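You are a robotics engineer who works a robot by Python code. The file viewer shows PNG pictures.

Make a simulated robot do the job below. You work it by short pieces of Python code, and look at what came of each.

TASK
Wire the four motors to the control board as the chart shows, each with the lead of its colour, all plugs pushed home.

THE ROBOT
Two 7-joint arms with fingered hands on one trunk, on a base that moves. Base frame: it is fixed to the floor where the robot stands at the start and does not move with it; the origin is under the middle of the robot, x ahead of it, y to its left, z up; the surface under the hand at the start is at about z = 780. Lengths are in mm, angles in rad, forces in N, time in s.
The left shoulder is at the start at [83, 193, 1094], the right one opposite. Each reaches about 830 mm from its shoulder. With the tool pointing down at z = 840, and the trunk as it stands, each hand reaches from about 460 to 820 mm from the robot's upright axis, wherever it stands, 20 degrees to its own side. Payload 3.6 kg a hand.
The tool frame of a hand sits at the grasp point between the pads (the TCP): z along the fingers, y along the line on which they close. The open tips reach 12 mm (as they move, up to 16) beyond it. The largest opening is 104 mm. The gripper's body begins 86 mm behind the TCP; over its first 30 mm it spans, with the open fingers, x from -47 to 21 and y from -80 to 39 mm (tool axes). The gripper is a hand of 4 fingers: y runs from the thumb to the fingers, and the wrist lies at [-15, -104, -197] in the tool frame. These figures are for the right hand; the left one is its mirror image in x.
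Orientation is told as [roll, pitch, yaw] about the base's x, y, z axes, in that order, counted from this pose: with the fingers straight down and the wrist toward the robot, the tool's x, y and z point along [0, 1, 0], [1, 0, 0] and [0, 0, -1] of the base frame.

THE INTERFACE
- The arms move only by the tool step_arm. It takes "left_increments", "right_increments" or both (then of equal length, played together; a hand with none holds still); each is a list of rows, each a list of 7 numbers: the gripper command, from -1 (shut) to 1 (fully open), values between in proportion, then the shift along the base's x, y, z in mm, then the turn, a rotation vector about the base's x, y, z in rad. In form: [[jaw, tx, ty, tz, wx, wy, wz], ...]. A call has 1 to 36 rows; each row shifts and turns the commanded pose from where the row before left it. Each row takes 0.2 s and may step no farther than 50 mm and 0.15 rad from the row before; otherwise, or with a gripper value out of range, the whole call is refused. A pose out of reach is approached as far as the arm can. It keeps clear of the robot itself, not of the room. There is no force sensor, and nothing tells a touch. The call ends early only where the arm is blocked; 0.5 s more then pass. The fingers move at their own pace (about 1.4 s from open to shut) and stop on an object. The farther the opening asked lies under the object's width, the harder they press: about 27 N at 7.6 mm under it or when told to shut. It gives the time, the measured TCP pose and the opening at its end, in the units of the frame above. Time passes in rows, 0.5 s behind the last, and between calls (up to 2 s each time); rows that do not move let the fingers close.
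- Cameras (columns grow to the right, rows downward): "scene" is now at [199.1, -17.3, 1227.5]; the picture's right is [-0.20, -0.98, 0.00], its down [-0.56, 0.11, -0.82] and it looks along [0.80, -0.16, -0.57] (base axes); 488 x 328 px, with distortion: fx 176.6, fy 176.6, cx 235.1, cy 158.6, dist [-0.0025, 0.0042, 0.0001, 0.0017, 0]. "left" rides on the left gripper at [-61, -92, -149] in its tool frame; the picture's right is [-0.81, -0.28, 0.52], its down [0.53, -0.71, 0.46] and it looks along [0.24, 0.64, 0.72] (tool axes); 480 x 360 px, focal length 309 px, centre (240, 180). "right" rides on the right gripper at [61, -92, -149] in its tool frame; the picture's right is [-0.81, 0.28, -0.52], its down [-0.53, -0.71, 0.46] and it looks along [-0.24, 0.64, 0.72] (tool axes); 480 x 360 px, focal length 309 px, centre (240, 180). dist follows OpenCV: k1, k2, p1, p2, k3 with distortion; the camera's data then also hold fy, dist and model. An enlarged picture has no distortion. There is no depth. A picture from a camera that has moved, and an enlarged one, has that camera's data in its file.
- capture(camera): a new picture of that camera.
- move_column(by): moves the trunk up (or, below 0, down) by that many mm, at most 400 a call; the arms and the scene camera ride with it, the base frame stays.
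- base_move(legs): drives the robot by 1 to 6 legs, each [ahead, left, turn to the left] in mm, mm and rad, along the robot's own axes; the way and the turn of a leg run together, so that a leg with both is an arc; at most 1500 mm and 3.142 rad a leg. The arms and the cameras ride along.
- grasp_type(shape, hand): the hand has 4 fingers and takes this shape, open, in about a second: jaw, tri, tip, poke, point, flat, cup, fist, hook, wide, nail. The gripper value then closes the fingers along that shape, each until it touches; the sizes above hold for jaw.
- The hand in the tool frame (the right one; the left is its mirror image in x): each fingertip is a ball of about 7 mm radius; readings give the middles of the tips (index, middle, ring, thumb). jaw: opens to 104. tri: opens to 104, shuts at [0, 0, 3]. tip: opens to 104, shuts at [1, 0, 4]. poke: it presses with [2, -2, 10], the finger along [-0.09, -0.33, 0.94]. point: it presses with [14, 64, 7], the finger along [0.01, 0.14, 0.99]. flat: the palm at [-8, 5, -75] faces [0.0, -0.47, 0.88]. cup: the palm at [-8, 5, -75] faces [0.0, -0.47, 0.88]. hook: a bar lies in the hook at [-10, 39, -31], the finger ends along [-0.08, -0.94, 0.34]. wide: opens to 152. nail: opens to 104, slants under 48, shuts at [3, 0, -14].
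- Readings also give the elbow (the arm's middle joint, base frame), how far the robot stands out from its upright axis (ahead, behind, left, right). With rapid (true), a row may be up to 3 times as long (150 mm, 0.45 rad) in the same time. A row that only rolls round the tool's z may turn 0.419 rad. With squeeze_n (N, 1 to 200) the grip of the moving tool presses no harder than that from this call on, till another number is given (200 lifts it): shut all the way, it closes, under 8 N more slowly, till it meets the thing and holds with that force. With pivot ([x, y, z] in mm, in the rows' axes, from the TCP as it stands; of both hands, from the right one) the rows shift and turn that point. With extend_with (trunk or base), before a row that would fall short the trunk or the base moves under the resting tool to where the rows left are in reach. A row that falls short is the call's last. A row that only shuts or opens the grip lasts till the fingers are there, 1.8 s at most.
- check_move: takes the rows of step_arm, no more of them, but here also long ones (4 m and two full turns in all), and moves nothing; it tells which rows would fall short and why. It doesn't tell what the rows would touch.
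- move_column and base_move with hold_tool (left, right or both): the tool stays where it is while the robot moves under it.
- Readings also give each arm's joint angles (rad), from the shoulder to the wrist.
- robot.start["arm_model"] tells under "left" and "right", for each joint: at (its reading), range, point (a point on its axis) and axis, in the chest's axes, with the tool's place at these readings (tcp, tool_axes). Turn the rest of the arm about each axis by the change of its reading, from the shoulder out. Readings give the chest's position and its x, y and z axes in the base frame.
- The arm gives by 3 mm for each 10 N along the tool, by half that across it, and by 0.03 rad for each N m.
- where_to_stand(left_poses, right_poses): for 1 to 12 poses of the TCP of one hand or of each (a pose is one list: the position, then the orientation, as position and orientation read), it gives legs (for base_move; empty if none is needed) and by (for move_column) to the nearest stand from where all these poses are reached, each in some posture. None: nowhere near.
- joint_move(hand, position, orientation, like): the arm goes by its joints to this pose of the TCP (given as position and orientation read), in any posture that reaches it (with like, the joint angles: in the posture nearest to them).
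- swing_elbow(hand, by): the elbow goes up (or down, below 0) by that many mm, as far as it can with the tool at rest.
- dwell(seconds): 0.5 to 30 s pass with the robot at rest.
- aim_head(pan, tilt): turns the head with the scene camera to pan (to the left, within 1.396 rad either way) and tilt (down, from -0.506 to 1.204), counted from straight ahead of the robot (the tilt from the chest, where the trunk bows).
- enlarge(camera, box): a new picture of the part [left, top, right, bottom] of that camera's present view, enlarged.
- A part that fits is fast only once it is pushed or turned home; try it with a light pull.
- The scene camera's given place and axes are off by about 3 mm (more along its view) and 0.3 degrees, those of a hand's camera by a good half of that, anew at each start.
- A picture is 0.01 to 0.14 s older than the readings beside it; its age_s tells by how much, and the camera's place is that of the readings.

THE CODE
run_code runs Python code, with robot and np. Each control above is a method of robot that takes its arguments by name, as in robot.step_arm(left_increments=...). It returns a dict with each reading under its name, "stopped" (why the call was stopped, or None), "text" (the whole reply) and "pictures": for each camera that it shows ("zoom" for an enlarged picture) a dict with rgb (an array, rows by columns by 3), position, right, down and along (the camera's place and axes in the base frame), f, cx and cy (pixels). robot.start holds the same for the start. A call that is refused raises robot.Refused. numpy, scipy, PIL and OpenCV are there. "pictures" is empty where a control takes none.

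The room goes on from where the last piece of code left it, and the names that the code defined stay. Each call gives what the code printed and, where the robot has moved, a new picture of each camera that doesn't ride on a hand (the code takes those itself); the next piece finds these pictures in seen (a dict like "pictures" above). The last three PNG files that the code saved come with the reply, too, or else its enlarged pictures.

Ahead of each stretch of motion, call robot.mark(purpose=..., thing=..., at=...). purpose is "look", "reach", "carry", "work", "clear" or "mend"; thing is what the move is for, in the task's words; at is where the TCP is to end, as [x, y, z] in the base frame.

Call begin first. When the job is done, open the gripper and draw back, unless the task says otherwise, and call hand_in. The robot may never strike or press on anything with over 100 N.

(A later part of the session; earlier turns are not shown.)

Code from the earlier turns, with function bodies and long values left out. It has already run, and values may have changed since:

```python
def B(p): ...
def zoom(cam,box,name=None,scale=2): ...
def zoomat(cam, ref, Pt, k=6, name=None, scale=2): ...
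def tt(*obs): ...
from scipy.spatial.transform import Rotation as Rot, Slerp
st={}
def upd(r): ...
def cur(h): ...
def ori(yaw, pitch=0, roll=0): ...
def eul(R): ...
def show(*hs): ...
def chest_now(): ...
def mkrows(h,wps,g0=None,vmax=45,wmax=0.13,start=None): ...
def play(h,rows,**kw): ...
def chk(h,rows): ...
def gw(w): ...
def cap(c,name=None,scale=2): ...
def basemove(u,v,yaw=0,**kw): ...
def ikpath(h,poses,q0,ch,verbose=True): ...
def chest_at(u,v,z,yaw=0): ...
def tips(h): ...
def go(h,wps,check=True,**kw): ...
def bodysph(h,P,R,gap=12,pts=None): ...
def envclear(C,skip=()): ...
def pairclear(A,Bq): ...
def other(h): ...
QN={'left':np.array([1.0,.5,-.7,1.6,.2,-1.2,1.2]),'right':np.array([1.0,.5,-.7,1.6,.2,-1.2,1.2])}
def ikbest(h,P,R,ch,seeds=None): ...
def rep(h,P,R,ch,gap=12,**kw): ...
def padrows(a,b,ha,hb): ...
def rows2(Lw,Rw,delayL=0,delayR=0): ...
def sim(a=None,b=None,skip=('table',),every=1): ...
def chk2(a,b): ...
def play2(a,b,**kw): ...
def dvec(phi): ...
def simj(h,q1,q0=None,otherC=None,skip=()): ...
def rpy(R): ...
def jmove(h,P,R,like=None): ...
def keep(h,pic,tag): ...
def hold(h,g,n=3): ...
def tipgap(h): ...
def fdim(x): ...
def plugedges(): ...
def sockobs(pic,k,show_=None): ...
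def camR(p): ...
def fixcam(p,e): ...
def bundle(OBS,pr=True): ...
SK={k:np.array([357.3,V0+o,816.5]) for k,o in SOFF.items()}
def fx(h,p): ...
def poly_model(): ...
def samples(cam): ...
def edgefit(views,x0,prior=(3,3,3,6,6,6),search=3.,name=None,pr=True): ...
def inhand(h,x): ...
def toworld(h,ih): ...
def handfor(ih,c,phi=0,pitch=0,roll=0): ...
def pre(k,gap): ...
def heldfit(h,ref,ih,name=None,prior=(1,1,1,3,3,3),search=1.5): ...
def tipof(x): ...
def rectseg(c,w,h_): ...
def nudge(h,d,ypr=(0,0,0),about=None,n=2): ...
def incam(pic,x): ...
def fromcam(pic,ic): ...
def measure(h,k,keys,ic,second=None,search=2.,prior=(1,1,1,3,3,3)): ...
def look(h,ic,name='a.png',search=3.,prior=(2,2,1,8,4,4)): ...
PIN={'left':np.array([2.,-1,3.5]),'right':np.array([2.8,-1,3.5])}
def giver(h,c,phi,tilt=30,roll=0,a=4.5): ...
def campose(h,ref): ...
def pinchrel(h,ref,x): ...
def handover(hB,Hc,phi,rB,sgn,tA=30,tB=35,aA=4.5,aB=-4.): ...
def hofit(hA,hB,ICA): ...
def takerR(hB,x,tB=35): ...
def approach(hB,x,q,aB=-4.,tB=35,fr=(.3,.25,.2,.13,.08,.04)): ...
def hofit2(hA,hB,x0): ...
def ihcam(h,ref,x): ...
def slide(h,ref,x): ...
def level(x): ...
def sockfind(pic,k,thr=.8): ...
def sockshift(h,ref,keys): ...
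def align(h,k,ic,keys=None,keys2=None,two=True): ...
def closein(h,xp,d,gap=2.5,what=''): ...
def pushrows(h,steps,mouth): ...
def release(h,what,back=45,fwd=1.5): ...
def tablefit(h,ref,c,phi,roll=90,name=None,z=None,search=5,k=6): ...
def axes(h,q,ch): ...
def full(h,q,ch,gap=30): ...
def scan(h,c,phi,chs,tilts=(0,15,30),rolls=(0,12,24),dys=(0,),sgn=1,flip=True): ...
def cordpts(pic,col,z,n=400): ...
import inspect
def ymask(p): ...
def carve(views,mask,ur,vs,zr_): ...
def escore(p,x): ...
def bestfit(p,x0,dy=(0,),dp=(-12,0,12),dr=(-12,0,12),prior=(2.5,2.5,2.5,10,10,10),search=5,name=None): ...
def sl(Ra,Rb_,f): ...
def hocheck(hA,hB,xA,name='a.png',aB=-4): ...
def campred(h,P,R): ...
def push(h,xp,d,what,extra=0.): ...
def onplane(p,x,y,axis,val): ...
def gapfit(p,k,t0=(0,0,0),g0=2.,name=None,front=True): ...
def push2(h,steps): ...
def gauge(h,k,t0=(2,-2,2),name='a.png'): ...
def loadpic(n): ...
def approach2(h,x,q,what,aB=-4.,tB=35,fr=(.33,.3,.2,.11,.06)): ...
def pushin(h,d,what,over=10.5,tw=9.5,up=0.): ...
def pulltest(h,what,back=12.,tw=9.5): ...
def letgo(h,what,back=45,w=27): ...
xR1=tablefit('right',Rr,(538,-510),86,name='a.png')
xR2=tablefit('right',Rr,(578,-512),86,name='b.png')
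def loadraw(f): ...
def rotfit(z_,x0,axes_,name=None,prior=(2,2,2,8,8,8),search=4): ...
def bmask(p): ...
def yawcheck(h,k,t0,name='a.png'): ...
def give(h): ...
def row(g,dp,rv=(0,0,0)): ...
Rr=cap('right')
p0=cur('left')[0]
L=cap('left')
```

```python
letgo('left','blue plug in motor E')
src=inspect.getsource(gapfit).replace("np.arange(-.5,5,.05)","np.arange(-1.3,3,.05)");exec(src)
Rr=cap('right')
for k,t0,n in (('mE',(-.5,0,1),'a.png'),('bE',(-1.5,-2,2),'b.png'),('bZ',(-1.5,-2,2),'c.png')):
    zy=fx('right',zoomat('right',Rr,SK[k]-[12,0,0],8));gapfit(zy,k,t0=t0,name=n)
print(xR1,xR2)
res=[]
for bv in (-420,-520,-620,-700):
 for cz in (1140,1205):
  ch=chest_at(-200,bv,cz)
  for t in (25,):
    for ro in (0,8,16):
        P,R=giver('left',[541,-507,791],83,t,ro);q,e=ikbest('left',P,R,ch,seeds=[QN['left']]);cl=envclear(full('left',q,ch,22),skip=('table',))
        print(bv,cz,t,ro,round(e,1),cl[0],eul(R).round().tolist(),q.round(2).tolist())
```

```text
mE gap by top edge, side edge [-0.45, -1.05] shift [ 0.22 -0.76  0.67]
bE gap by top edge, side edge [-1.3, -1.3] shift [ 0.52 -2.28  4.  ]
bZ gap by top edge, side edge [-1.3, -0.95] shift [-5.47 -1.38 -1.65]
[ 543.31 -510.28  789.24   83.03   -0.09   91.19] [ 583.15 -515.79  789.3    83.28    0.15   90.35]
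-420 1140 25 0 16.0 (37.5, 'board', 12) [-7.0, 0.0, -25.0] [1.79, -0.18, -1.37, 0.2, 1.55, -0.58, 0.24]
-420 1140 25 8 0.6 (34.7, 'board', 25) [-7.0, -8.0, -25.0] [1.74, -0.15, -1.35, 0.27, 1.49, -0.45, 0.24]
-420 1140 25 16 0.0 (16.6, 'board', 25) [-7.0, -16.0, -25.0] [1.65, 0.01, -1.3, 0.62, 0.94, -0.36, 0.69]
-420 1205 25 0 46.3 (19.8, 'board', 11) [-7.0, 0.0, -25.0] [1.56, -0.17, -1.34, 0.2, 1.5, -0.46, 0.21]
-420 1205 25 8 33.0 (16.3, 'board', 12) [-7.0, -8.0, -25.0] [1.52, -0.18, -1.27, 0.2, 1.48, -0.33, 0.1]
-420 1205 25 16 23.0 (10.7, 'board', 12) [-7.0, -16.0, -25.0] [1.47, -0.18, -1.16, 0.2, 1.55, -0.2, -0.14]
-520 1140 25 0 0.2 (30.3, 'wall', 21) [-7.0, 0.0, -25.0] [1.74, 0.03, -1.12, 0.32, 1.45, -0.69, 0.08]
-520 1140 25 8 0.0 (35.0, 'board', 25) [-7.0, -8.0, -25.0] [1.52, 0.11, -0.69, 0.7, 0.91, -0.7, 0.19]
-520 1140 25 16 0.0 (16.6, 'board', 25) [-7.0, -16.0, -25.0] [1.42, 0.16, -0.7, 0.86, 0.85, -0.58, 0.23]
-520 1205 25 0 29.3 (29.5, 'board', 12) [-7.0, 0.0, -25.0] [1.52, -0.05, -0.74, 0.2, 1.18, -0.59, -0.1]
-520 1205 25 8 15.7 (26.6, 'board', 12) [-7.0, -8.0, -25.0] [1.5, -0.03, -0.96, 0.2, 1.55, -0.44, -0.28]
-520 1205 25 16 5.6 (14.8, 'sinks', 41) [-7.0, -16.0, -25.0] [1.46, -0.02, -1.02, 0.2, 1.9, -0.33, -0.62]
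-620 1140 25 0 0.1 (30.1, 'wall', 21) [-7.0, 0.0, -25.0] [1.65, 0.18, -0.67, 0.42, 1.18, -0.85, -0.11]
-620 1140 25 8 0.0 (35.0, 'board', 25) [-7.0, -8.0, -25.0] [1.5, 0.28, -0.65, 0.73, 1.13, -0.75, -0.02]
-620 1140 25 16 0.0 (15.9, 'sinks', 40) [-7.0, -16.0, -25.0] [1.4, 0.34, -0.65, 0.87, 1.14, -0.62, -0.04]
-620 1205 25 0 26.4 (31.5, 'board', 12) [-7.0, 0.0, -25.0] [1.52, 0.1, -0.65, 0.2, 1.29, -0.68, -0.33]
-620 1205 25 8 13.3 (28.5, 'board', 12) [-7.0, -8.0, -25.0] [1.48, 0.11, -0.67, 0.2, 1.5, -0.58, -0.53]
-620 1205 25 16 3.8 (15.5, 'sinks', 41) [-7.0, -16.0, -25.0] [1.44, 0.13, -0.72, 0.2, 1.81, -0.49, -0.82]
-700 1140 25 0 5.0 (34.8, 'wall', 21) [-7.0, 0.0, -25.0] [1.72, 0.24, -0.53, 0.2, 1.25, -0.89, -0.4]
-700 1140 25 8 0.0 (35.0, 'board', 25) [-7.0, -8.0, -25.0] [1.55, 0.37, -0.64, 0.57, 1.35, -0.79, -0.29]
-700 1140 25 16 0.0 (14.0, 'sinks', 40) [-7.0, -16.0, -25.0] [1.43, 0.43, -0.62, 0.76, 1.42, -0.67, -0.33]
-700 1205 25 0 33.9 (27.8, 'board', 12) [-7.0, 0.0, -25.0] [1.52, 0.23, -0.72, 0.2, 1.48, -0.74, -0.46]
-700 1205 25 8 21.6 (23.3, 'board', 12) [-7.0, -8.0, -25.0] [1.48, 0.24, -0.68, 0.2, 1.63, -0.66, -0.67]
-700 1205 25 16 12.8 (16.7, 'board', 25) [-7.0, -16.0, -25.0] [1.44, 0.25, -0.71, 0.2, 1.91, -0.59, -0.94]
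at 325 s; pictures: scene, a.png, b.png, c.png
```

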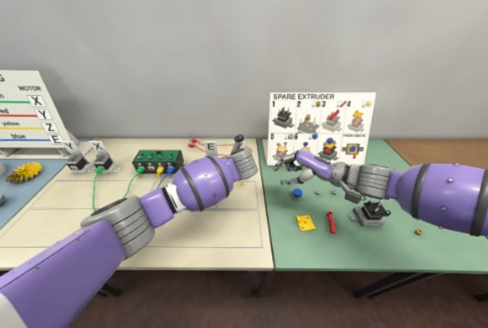

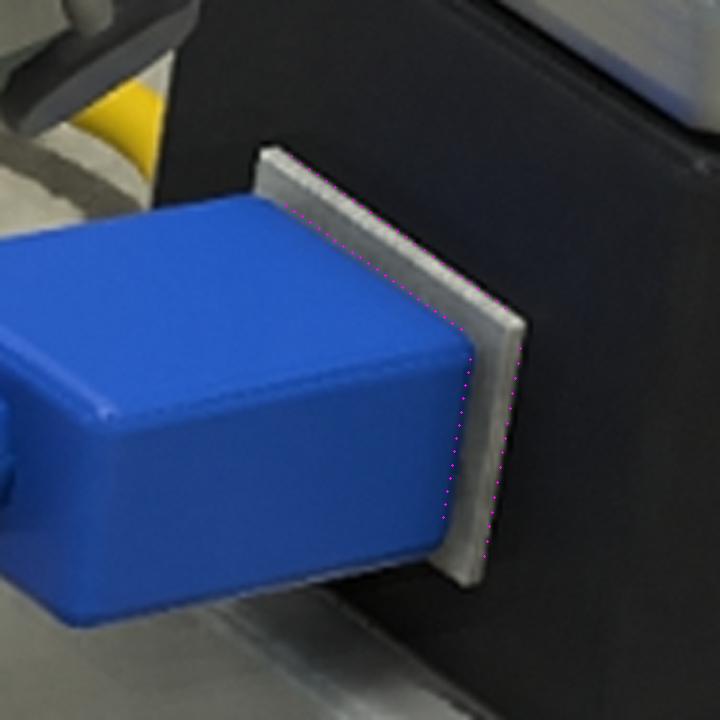

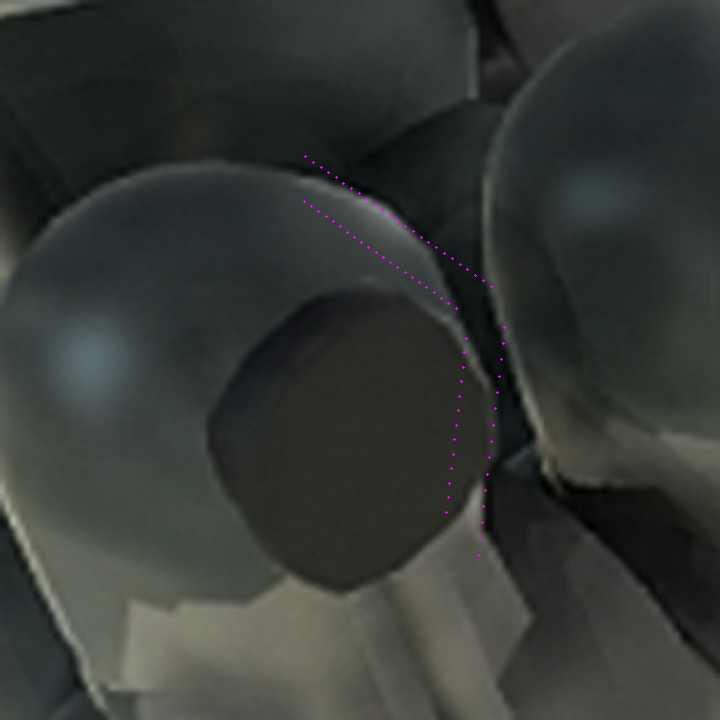

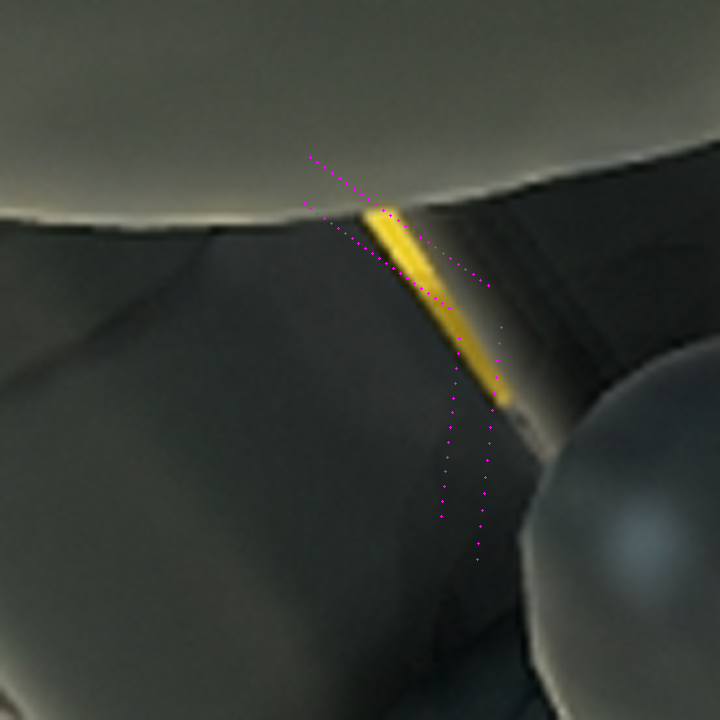

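```python
Pg,Rg=giver('left',[541,-507,791.5],83,25,8);print(Pg,eul(Rg))
p,R=cur('left');wl=[([300,-630,925],sl(R,Rg,.35),gw(26),30),([335,-655,990],Rg,gw(22),30)];a=mkrows('left',wl);sim(a,None);chk('left',a)
RBw=ori(-20,35,35);Pw=np.array([215,-945,1030.]);chn=chest_now()
qw,e=ikbest('right',Pw,RBw,chn,seeds=[np.array([1.3,.8,-.55,1.5,1.3,-1.6,1.1])]);print(qw,e);simj('right',qw)
ch=chest_at(-200,-560,1140);print(envclear(full('right',qw,ch,30)))
ch=chest_at(-200,-560,1205)
q=ikpath('left',[([530,-505,1000],ori(-7,-12,-24)),([525,-500,1200],ori(-10,-35,-22)),([520,-490,1400],ori(-12,-55,-20)),([500,-490,1480],ori(-14,-62,-20)),([330,-470,1480],ori(-20,-65,-20))],np.array([1.5,.2,-.65,.73,1.,-.72,.1]),ch)
ch=chest_at(-295,-250,1205)
q=ikpath('left',[([235,-160,1480],ori(-20,-65,-20)),([215,-70,1400],ori(-20,-62,-20)),([215,-90,1330],ori(-20,-60,-20)),([225,-250,1120],ori(-20,-57,-20)),([235,-340,965],ori(-20,-55,-20))],q,ch)
```

```text
[ 541.94 -502.92  795.62] [ -7.  -8. -25.]
sim 14 {'pair': (92.5, (26, 2), 0), 'left': (41.1, 'motE', 0, 0), 'right': (169.8, 'motZ', 0, 0)} ikerr {'left': np.float64(0.0), 'right': 0}
    left [ 1.72  0.71 -1.3   1.57  1.09 -0.79  0.91] elb [   2. -353. 1132.]
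    right [ 1.74  1.12 -1.82  1.75  0.41  0.31  1.25] elb [  -86. -1191.  1147.]
every row is in reach
left fingertips at the last pose, as now bent (base frame): [[694.0, -501.0, 990.0], [684.0, -460.0, 1028.0], [690.0, -443.0, 1028.0], [658.0, -479.0, 985.0]]
[ 1.42  0.99 -0.68  1.71  1.5  -1.51  1.27] 0.0006828469447254089
simj right (126.4, 'table', 7, np.float64(0.0)) (71.0, (2, 26), np.float64(0.0)) [[221.0, -863.0, 930.0], [291.0, -889.0, 959.0], [322.0, -919.0, 977.0], [315.0, -939.0, 988.0], [276.0, -944.0, 1003.0], [215.0, -945.0, 1030.0]]
[(59.0, 'plateZ', 2), (62.0, 'pulZ', 0), (66.6, 'motZ', 0)]
left [ 530. -505. 1000.] q [ 1.49  0.29 -0.68  1.08  0.87 -0.96  0.39] err 0.0 marg 0.69 elb [ 142. -297. 1076.] wr [ 404. -395. 1149.]
left [ 525. -500. 1200.] q [ 1.62  0.37 -0.59  1.37  0.82 -0.95  0.43] err 0.0 marg 0.78 elb [ 148. -269. 1118.] wr [ 356. -381. 1285.]
left [ 520. -490. 1400.] q [ 1.9   0.33 -0.53  1.25  0.85 -0.85  0.29] err 0.0 marg 0.73 elb [ 163. -280. 1201.] wr [ 334. -367. 1418.]
left [ 500. -490. 1480.] q [ 2.03  0.3  -0.5   1.17  0.92 -0.81  0.21] err 0.0 marg 0.71 elb [ 161. -287. 1240.] wr [ 318. -360. 1472.]
left [ 330. -470. 1480.] q [ 1.86  0.55 -0.34  1.87  0.97 -1.09  0.54] err 0.0 marg 0.64 elb [ 134. -212. 1195.] wr [ 163. -322. 1462.]
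left [ 235. -160. 1480.] q [ 1.86  0.55 -0.34  1.87  0.97 -1.09  0.54] err 0.0 marg 0.64 elb [  39.   98. 1195.] wr [  68.  -12. 1462.]
left [ 215.  -70. 1400.] q [ 1.51  0.78 -0.06  2.03  1.24 -1.06  0.38] err 0.0 marg 0.49 elb [ -21.  161. 1123.] wr [  47.   78. 1392.]
left [ 215.  -90. 1330.] q [ 1.27  0.76 -0.02  2.18  1.15 -0.99  0.41] err 0.0 marg 0.34 elb [ -42.  158. 1073.] wr [  47.   58. 1330.]
left [ 225. -250. 1120.] q [ 0.78  0.34 -0.38  2.29  0.42 -0.76  0.37] err 0.0 marg 0.22 elb [-99.  37. 930.] wr [  57. -102. 1131.]
left [ 235. -340.  965.] q [ 0.57  0.13 -0.57  1.91  0.18 -0.35  0.23] err 0.0 marg 0.53 elb [-157.  -33.  894.] wr [  68. -192.  983.]
at 325 s; pictures: scene
```

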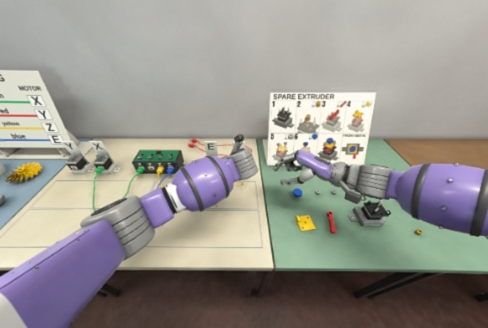

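```python
robot.mark(purpose='reach',thing='red lead, near plug',at=list(B(Pg)))
play('left',a)
jmove('right',Pw,RBw,like=qw)
basemove(-200,-560);upd(robot.move_column(by=-66));show()
L=cap('left','a.png');Rr=cap('right','b.png')
```

```text
left p [ 444.21 -491.91  925.6 ] ypr [ -7.91  -8.02 -24.87] w 23.0 q [1.454, 0.569, -0.744, 1.637, 0.894, -1.1, 0.712] elb [ 110.66 -213.81  980.7 ]
right p [ 319.43 -779.62  965.  ] ypr [-20.86  35.07  35.01] w 24.9 q [1.347, 0.911, -0.424, 1.773, 1.398, -1.662, 1.285] elb [  43.19 -992.85 1012.1 ]
base [-196.97 -561.67] -0.008 chest [-137.74 -560.17 1139.8 ] pitch 0.483 stopped None t 335.2
at 335 s; pictures: scene, a.png, b.png
```

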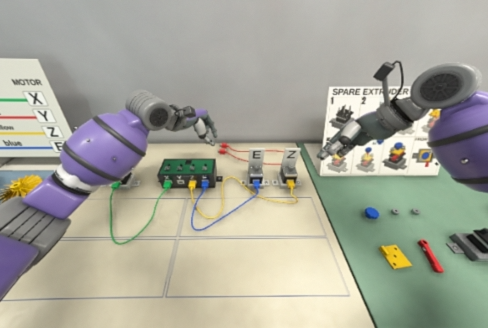

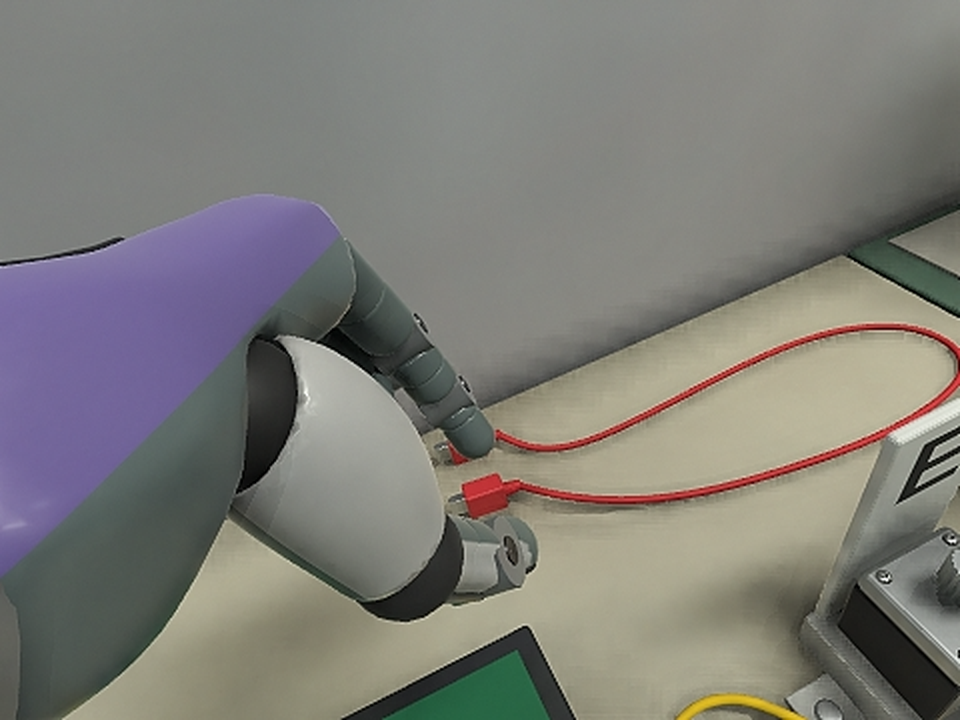

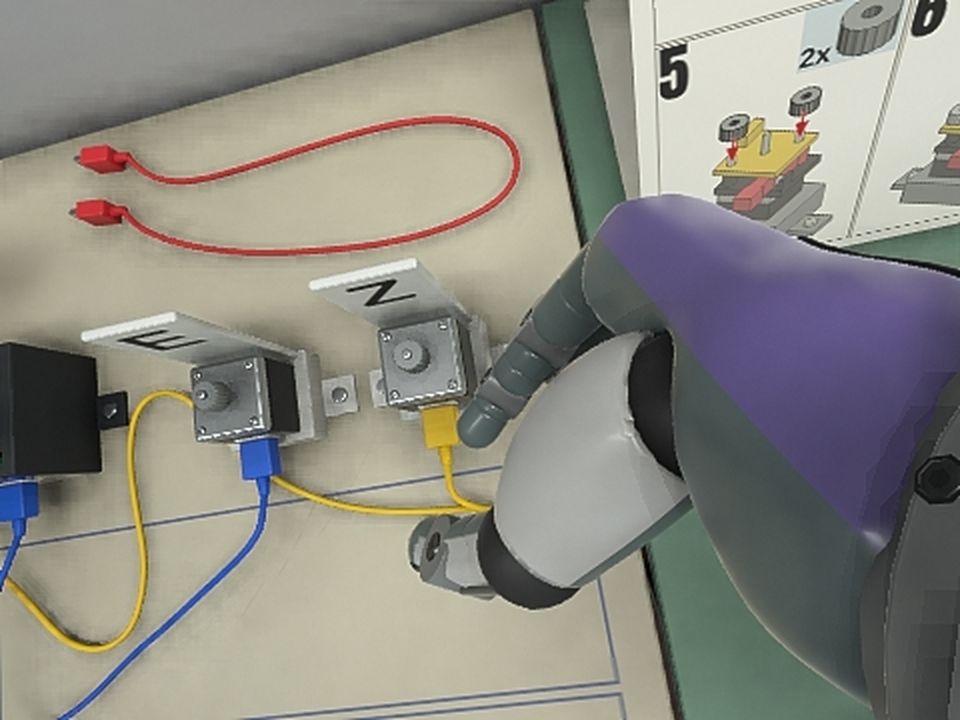

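```python
xl=tablefit('left',L,(541,-507),83,name='a.png',z=789.5);xr=tablefit('right',Rr,(541,-507),83,z=789.5)
Pg,Rg=giver('left',[xl[0],xl[1],792.],xl[3],25,7);print(Pg,eul(Rg))
wl=[([510,-497,890],Rg,gw(21),30),(Pg+[-2,2,45],Rg,gw(20),24),(Pg+[0,0,20],Rg,gw(20),13)];a=mkrows('left',wl);sim(a,None);chk('left',mkrows('left',wl+[(Pg,Rg,gw(18),10)]))
go('left',wl);show('left')
L=cap('left');Rr=cap('right')
zl=fx('left',zoomat('left',L,xl[:3],6));xl=edgefit([zl],xl,prior=(3,3,.4,4,2,3),search=4,name='b.png');q=pinchrel('left',L,xl);print(np.round(tips('left'),1))
zoomat('right',Rr,xl[:3]+[0,0,10],6,'c.png');
```

```text
edgefit [ 539.92 -505.58  789.46   82.85   -0.45   95.57] n [220]
edgefit [ 542.46 -507.92  789.81   81.66    1.23   92.44] n [218]
[ 540.94 -501.51  796.11] [ -7.15  -7.   -25.  ]
sim 8 {'pair': (281.5, (27, 7), 7), 'left': (38.8, 'wall', 21, 7), 'right': (71.2, 'plateZ', 2, 0)} ikerr {'left': np.float64(0.0), 'right': 0}
    left [ 1.55  0.26 -0.78  0.85  1.02 -0.77  0.25] elb [ 152. -308.  984.]
    right [ 1.35  0.91 -0.42  1.77  1.4  -1.66  1.28] elb [  40. -993. 1010.]
every row is in reach
left fingertips at the last pose, as now bent (base frame): [[941.0, -445.0, 794.0], [933.0, -405.0, 833.0], [940.0, -388.0, 833.0], [909.0, -425.0, 790.0]]
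left p [ 541.44 -502.66  816.7 ] ypr [ -7.1   -7.33 -25.38] w 20.9 q [1.536, 0.258, -0.766, 0.857, 1.007, -0.766, 0.248] elb [ 149.38 -308.57  982.3 ]
base [-196.97 -561.67] -0.008 chest [-137.61 -560.22 1139.8 ] pitch 0.483 stopped None t 337.2
edgefit [ 539.48 -507.01  789.55   82.49   -1.07   98.81] n [109]
pinch in plug axes [ 5.33 23.89 -2.85] pinch line [0.01 0.28 0.96]
[[ 559.2 -506.8  815.8]
 [ 536.2 -472.9  854.5]
 [ 535.6 -455.1  853.9]
 [ 524.3 -501.4  811.7]]
at 337 s; pictures: scene, a.png, b.png, c.png
```

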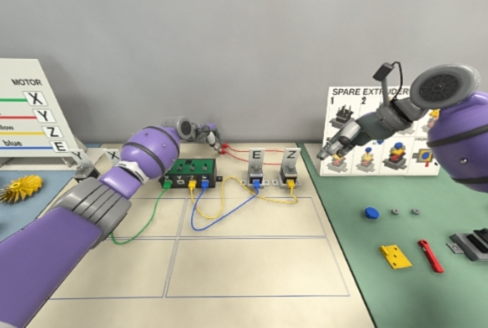

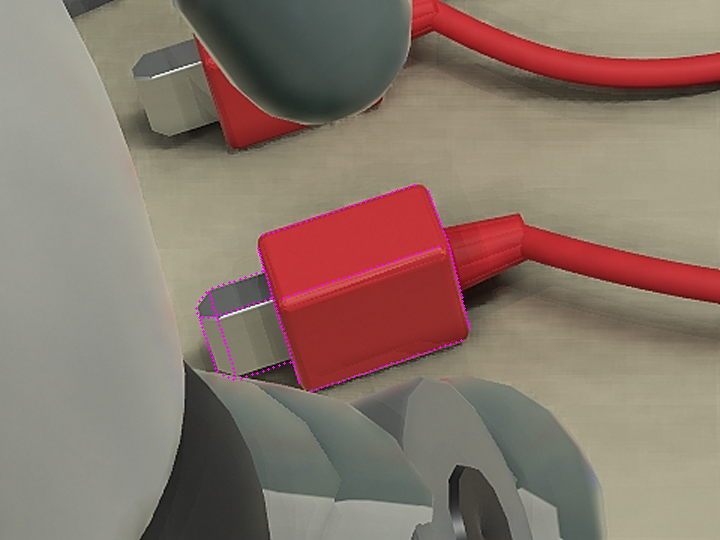

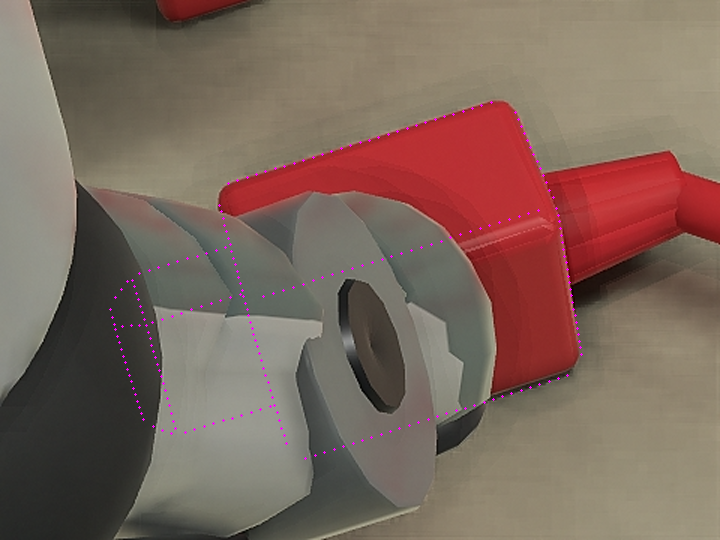

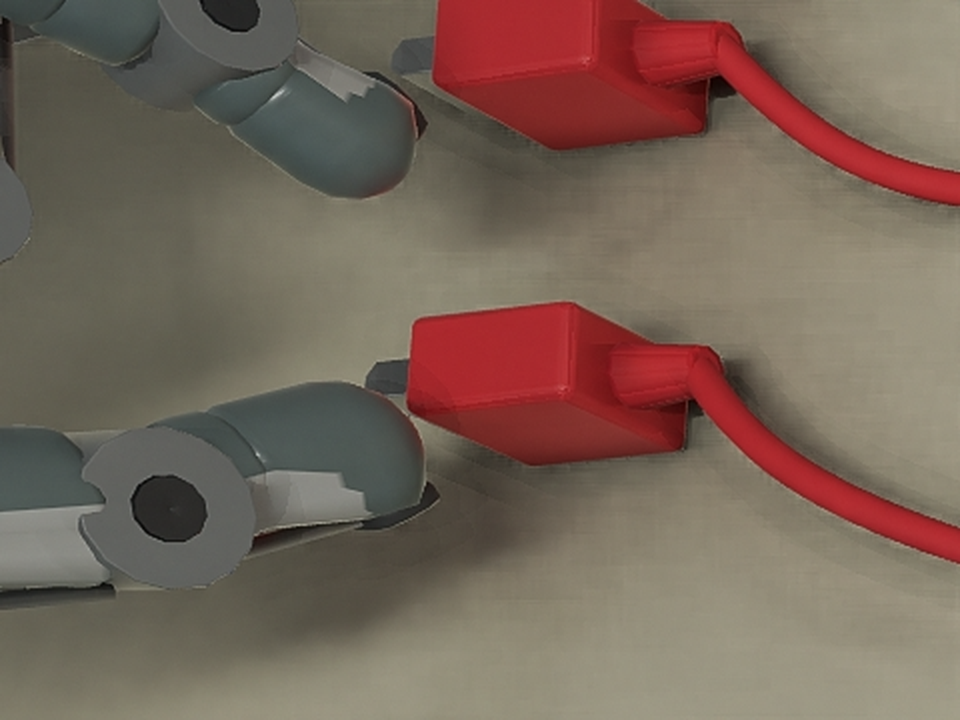

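```python
xl=np.r_[539.3,-506.6,790,82.7,0,90];p,R=campose('left',L);pin=p+R@PIN['left'];d=xl[:3]+4.5*dvec(82.7)+[0,0,1.5]-pin;print(pin,d)
rows=[row(gw(w),d*[fl,fl,fz]) for w,fl,fz in((19,.5,.4),(18,.3,.3),(17,.2,.2),(16,0,.1))]
play('left',rows+[row(-1,[0,0,0])]*4,squeeze_n=12)
print(tipgap('left'),np.round(tips('left'),1));give('left')
L=cap('left');Rr=cap('right')
zl=fx('left',zoomat('left',L,xl[:3],6));xa=bestfit(zl,xl,dp=(0,),dr=(-8,0),prior=(2,2,1,6,5,6),search=3,name='a.png');q=pinchrel('left',L,xa)
zoomat('right',Rr,xl[:3]+[0,0,5],6,'b.png');
```

```text
[ 540.95 -502.28  813.7 ] [ -1.08   0.15 -22.2 ]
21.9 [[ 547.8 -507.   790.1]
 [ 533.7 -470.   839.6]
 [ 533.6 -450.9  840.3]
 [ 526.2 -503.2  788.2]]
give [ 0.4 -0.   0.8]
scores [6.04, 5.96]
edgefit [ 537.79 -506.67  792.06   80.76   -1.03   92.25] n [161]
pinch in plug axes [ 5.17 -0.82  1.29] pinch line [0.04 0.17 0.98]
at 340 s; pictures: scene, a.png, b.png
```

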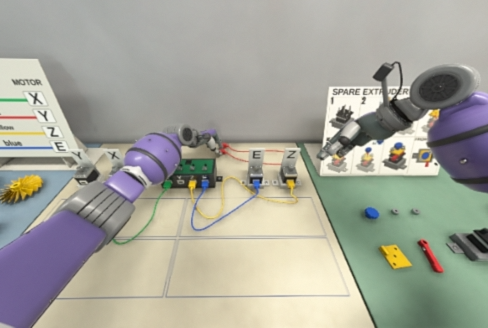

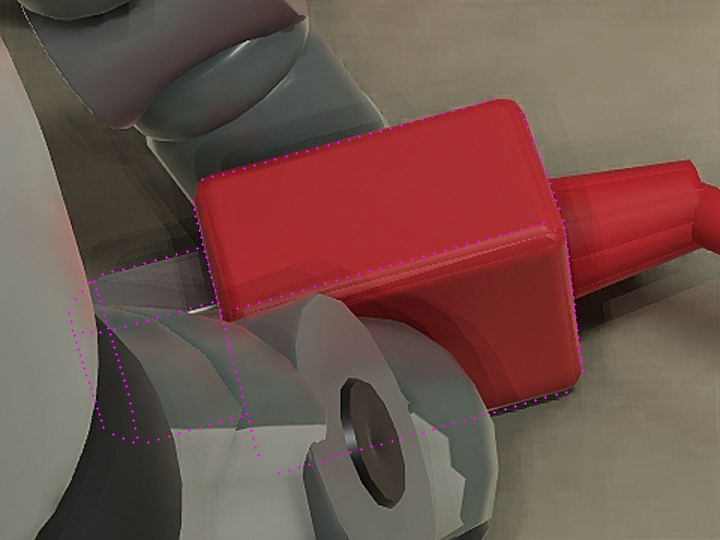

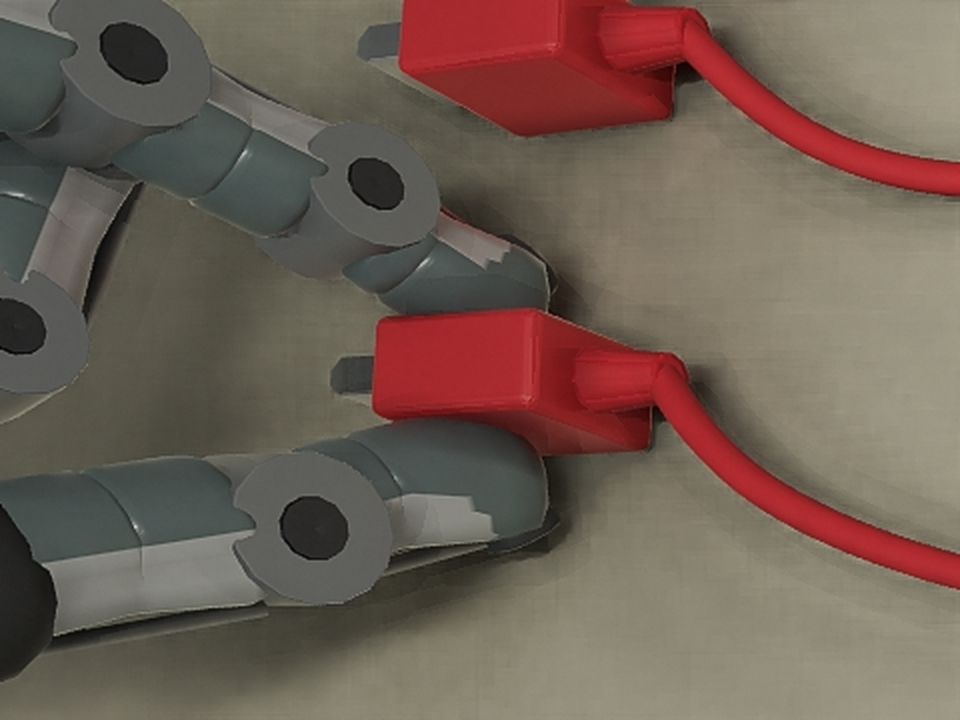

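```python
ICA=incam(zl,xa);p,R=cur('left')
wl=[(p+[0,0,20],None,-1,10),([533,-510,900],ori(-7,-10,-25),-1,28),([530,-515,1100],ori(-8,-28,-23),-1,38),([540,-495,1280],ori(-10,-48,-21),-1,33),([545,-485,1365],ori(-12,-57,-20),-1,20),([540,-485,1412],ori(-13,-61,-20),-1,14)]
a=mkrows('left',wl);sim(a,None)
robot.mark(purpose='carry',thing='red lead',at=list(B([540,-485,1478])))
if go('left',wl):
    upd(robot.move_column(by=66));show();print(tipgap('left'))
    sc=cap('scene','a.png');Rr=cap('right','b.png');L=cap('left')
    x0=fromcam(fx('left',L),ICA);zl=fx('left',zoomat('left',L,x0[:3],5));xa=rotfit(zl,x0,[(a_,b_) for a_ in(-6,6) for b_ in(-24,-12,0,12,24)],name='c.png');pinchrel('left',L,xa);print(x0)
```

```text
sim 27 {'pair': (277.9, (27, 7), 3), 'left': (39.5, 'board', 12, 0), 'right': (71.1, 'plateZ', 2, 0)} ikerr {'left': np.float64(0.0), 'right': 0}
    left [ 2.22  0.31 -0.56  1.04  0.99 -0.76  0.16] elb [ 179. -291. 1189.]
    right [ 1.35  0.91 -0.43  1.77  1.4  -1.66  1.28] elb [  40. -993. 1010.]
left p [ 541.65 -484.9  1477.3 ] ypr [-13.35 -60.85 -19.48] w 3.8 q [2.11, 0.185, -0.34, 0.942, 0.883, -0.817, -0.01] elb [ 172.15 -319.9  1251.1 ]
right p [ 320.64 -779.62 1028.5 ] ypr [-20.97  35.41  34.84] w 24.9 q [1.26, 0.827, -0.372, 1.712, 1.328, -1.724, 1.246] elb [  40.1  -973.84 1065.4 ]
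base [-196.97 -561.67] -0.008 chest [-149.79 -559.24 1205.3 ] pitch 0.404 stopped None t 347.6
21.6
scores [6.03, 5.87, 5.6, 4.75, 4.08]
edgefit [ 539.05 -486.94 1475.26   89.97  -14.28   32.69] n [174]
pinch in plug axes [ 3.19 -3.89  3.76] pinch line [0.11 0.07 0.99]
[ 542.16 -488.94 1476.11   81.33   -5.27   38.69]
at 349 s; pictures: scene, a.png, b.png, c.png
```

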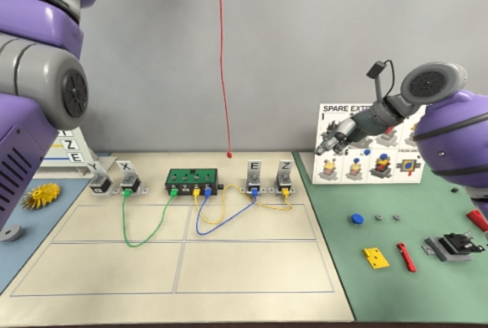

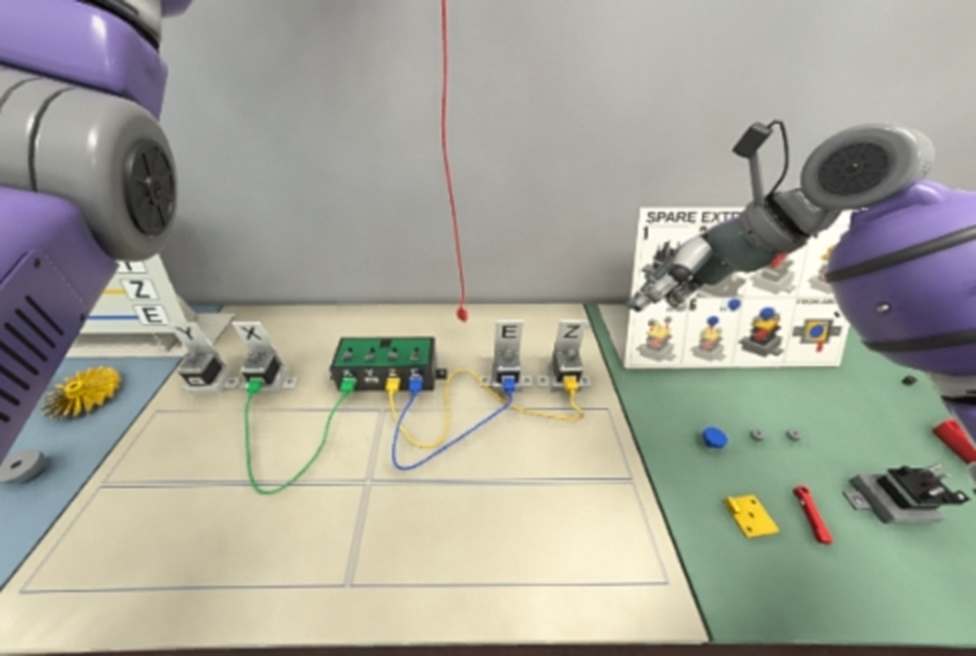

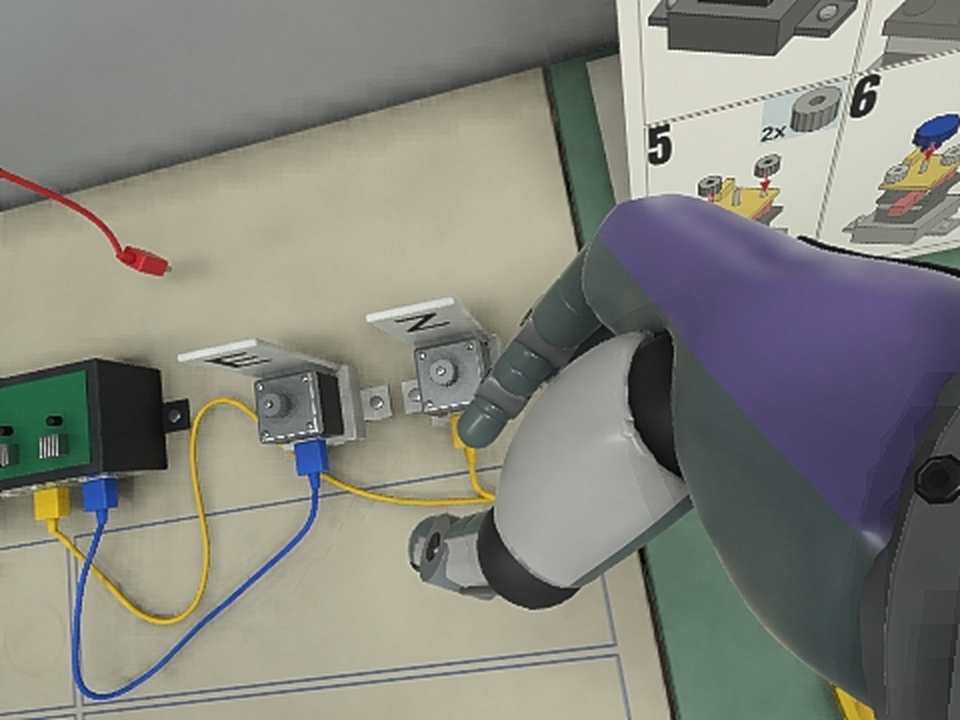

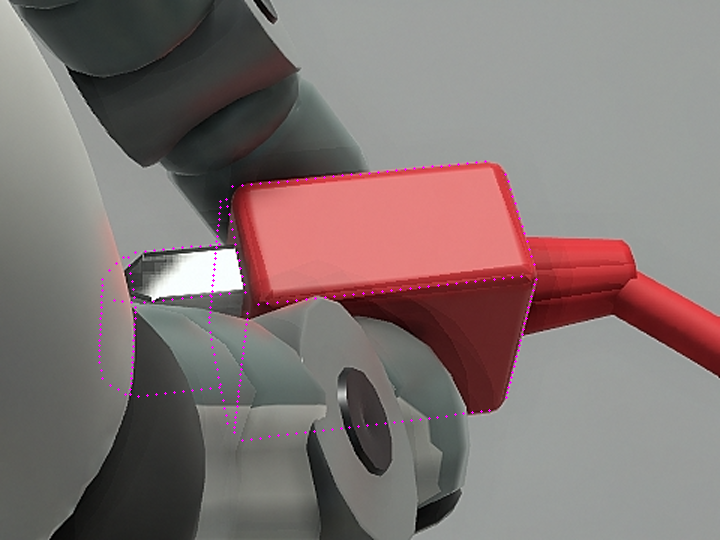

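```python
print(tt((sc,461,314),(fx('right',Rr),148,262)))
xa=rotfit(zl,np.r_[x0[:3],xa[3:]],[(a_,b_) for a_ in(-6,0,6) for b_ in(-20,-10,0,10,20)],name='c.png',prior=(1.2,1.2,1.2,8,8,8),search=3);pinchrel('left',L,xa)
```

```text
(array([ 494.17, -544.02,  850.72]), [3.8, 3.8])
scores [5.84, 5.71, 5.66, 5.64, 5.63]
edgefit [ 539.65 -487.13 1475.3    89.33  -14.4    32.36] n [165]
pinch in plug axes [ 3.42 -3.43  3.31] pinch line [0.12 0.07 0.99]
at 349 s; pictures: c.png
```

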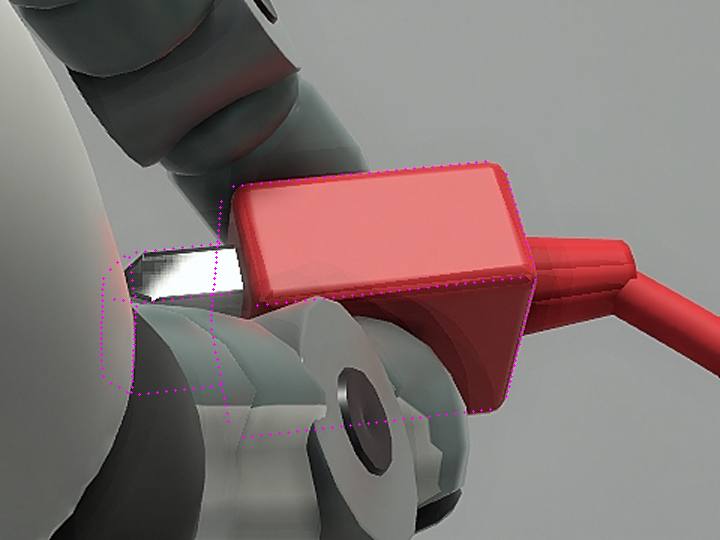

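```python
p,R=cur('left');Re=ori(-20,-72,-18);Pe=np.array([330,-490,1548.]);n=16;rv=Rot.from_matrix(Re@R.T).as_rotvec();D=Pe-p
rows=[row(-1,[D[0]/n,D[1]/n,D[2]/6 if i<6 else 0],rv/n) for i in range(n)]
sim(rows,None);t=robot.check_move(left_increments=rows)['text'];print(t[:60])
if 'short' not in t:
    robot.mark(purpose='carry',thing='red lead',at=list(B([235,-340,965])))
    play('left',rows);print(tipgap('left'))
    sc=cap('scene','a.png');Rr=cap('right','b.png');L=cap('left');zoomat('left',L,cur('left')[0],5,'c.png')
```

```text
sim 16 {'pair': (398.8, (27, 27), 0), 'left': (78.5, 'wall', 0, 0), 'right': (113.9, 'plateZ', 0, 0)} ikerr {'left': np.float64(0.0), 'right': 0}
    left [ 2.02  0.33 -0.24  1.77  0.79 -1.17  0.43] elb [ 168. -274. 1226.]
    right [ 1.26  0.83 -0.37  1.71  1.33 -1.72  1.25] elb [  43. -976. 1066.]
every row is in reach
left fingertips at the last pose, as n
21.6
at 356 s; pictures: scene, a.png, b.png, c.png
```

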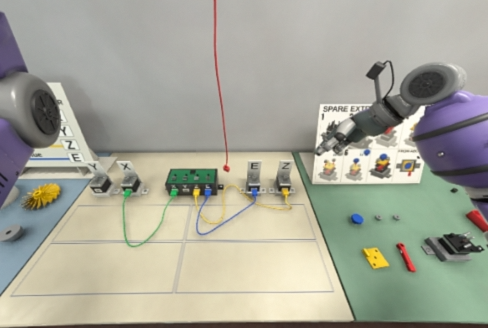

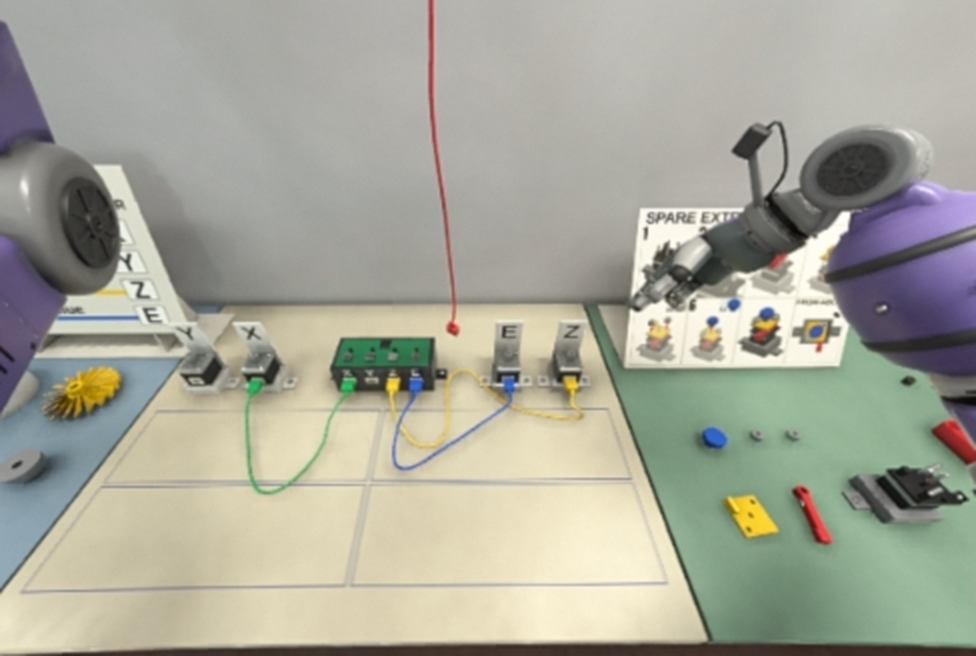

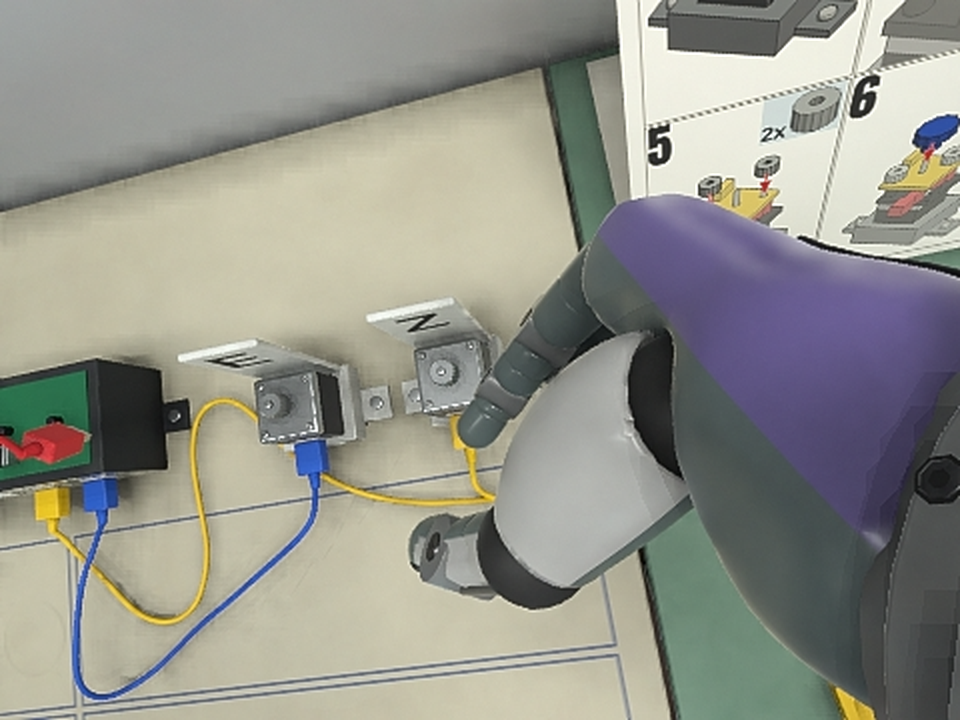

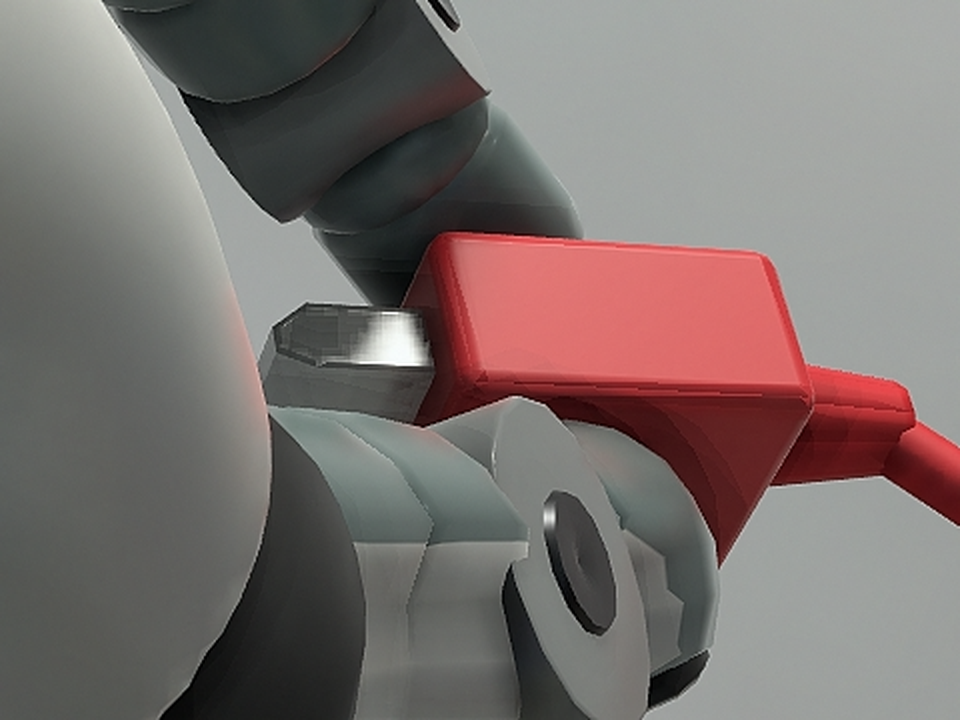

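```python
play('left',[row(-1,[0,0,0])],squeeze_n=18)
basemove(-295,-250);show();print(tipgap('left'))
p,R=cur('left')
(PA,RA),(PB,RB)=handover('right',[235,-330,965],70,35,-1,tA=40);print(eul(RA))
wl=[([222,-110,1500],sl(R,RA,.1),-1,16),([215,-62,1440],sl(R,RA,.2),-1,16),([215,-70,1395],sl(R,RA,.3),-1,12),([220,-130,1300],sl(R,RA,.45),-1,26),([228,-260,1120],sl(R,RA,.8),-1,34),([235,-300,1000],RA,-1,30)]
a=mkrows('left',wl);sim(a,None)
if go('left',wl):
    show();print(tipgap('left'));zoom('scene',[110,110,350,272],'a.png');Rr=cap('right','b.png');L=cap('left');zoomat('left',L,cur('left')[0],5,'c.png')
```

```text
left p [ 230.65 -182.36 1549.4 ] ypr [-19.42 -71.91 -17.93] w 7.1 q [2.019, 0.342, -0.25, 1.772, 0.798, -1.166, 0.44] elb [  61.23   34.99 1227.  ]
right p [ 223.76 -474.57 1030.3 ] ypr [-20.45  35.12  34.95] w 24.9 q [1.258, 0.827, -0.372, 1.71, 1.328, -1.723, 1.244] elb [ -50.07 -672.23 1067.4 ]
base [-297.79 -255.65] 0.003 chest [-249.05 -255.71 1205.9 ] pitch 0.403 stopped None t 362.3
21.6
[-20. -55. -40.]
sim 32 {'pair': (153.8, (0, 7), 31), 'left': (183.1, 'board', 7, 31), 'right': (197.2, 'sinks', 2, 0)} ikerr {'left': np.float64(0.0), 'right': 0}
    left [ 0.66  0.19 -0.32  1.86  1.39 -0.56 -0.6 ] elb [-139.  -12.  902.]
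    right [ 1.26  0.83 -0.37  1.71  1.33 -1.72  1.24] elb [ -53. -671. 1066.]
left p [ 234.98 -299.88 1001.8 ] ypr [-19.65 -55.41 -40.39] w 6.0 q [0.663, 0.215, -0.339, 1.861, 1.424, -0.524, -0.611] elb [-137.65   -7.38  906.6 ]
right p [ 223.81 -473.23 1029.5 ] ypr [-20.57  35.24  34.66] w 24.9 q [1.257, 0.827, -0.374, 1.71, 1.328, -1.721, 1.244] elb [ -53.85 -671.41 1070.5 ]
base [-297.82 -255.34] 0.003 chest [-249.29 -254.94 1207.  ] pitch 0.403 stopped None t 370.4
23.2
at 371 s; pictures: scene, a.png, b.png, c.png
```

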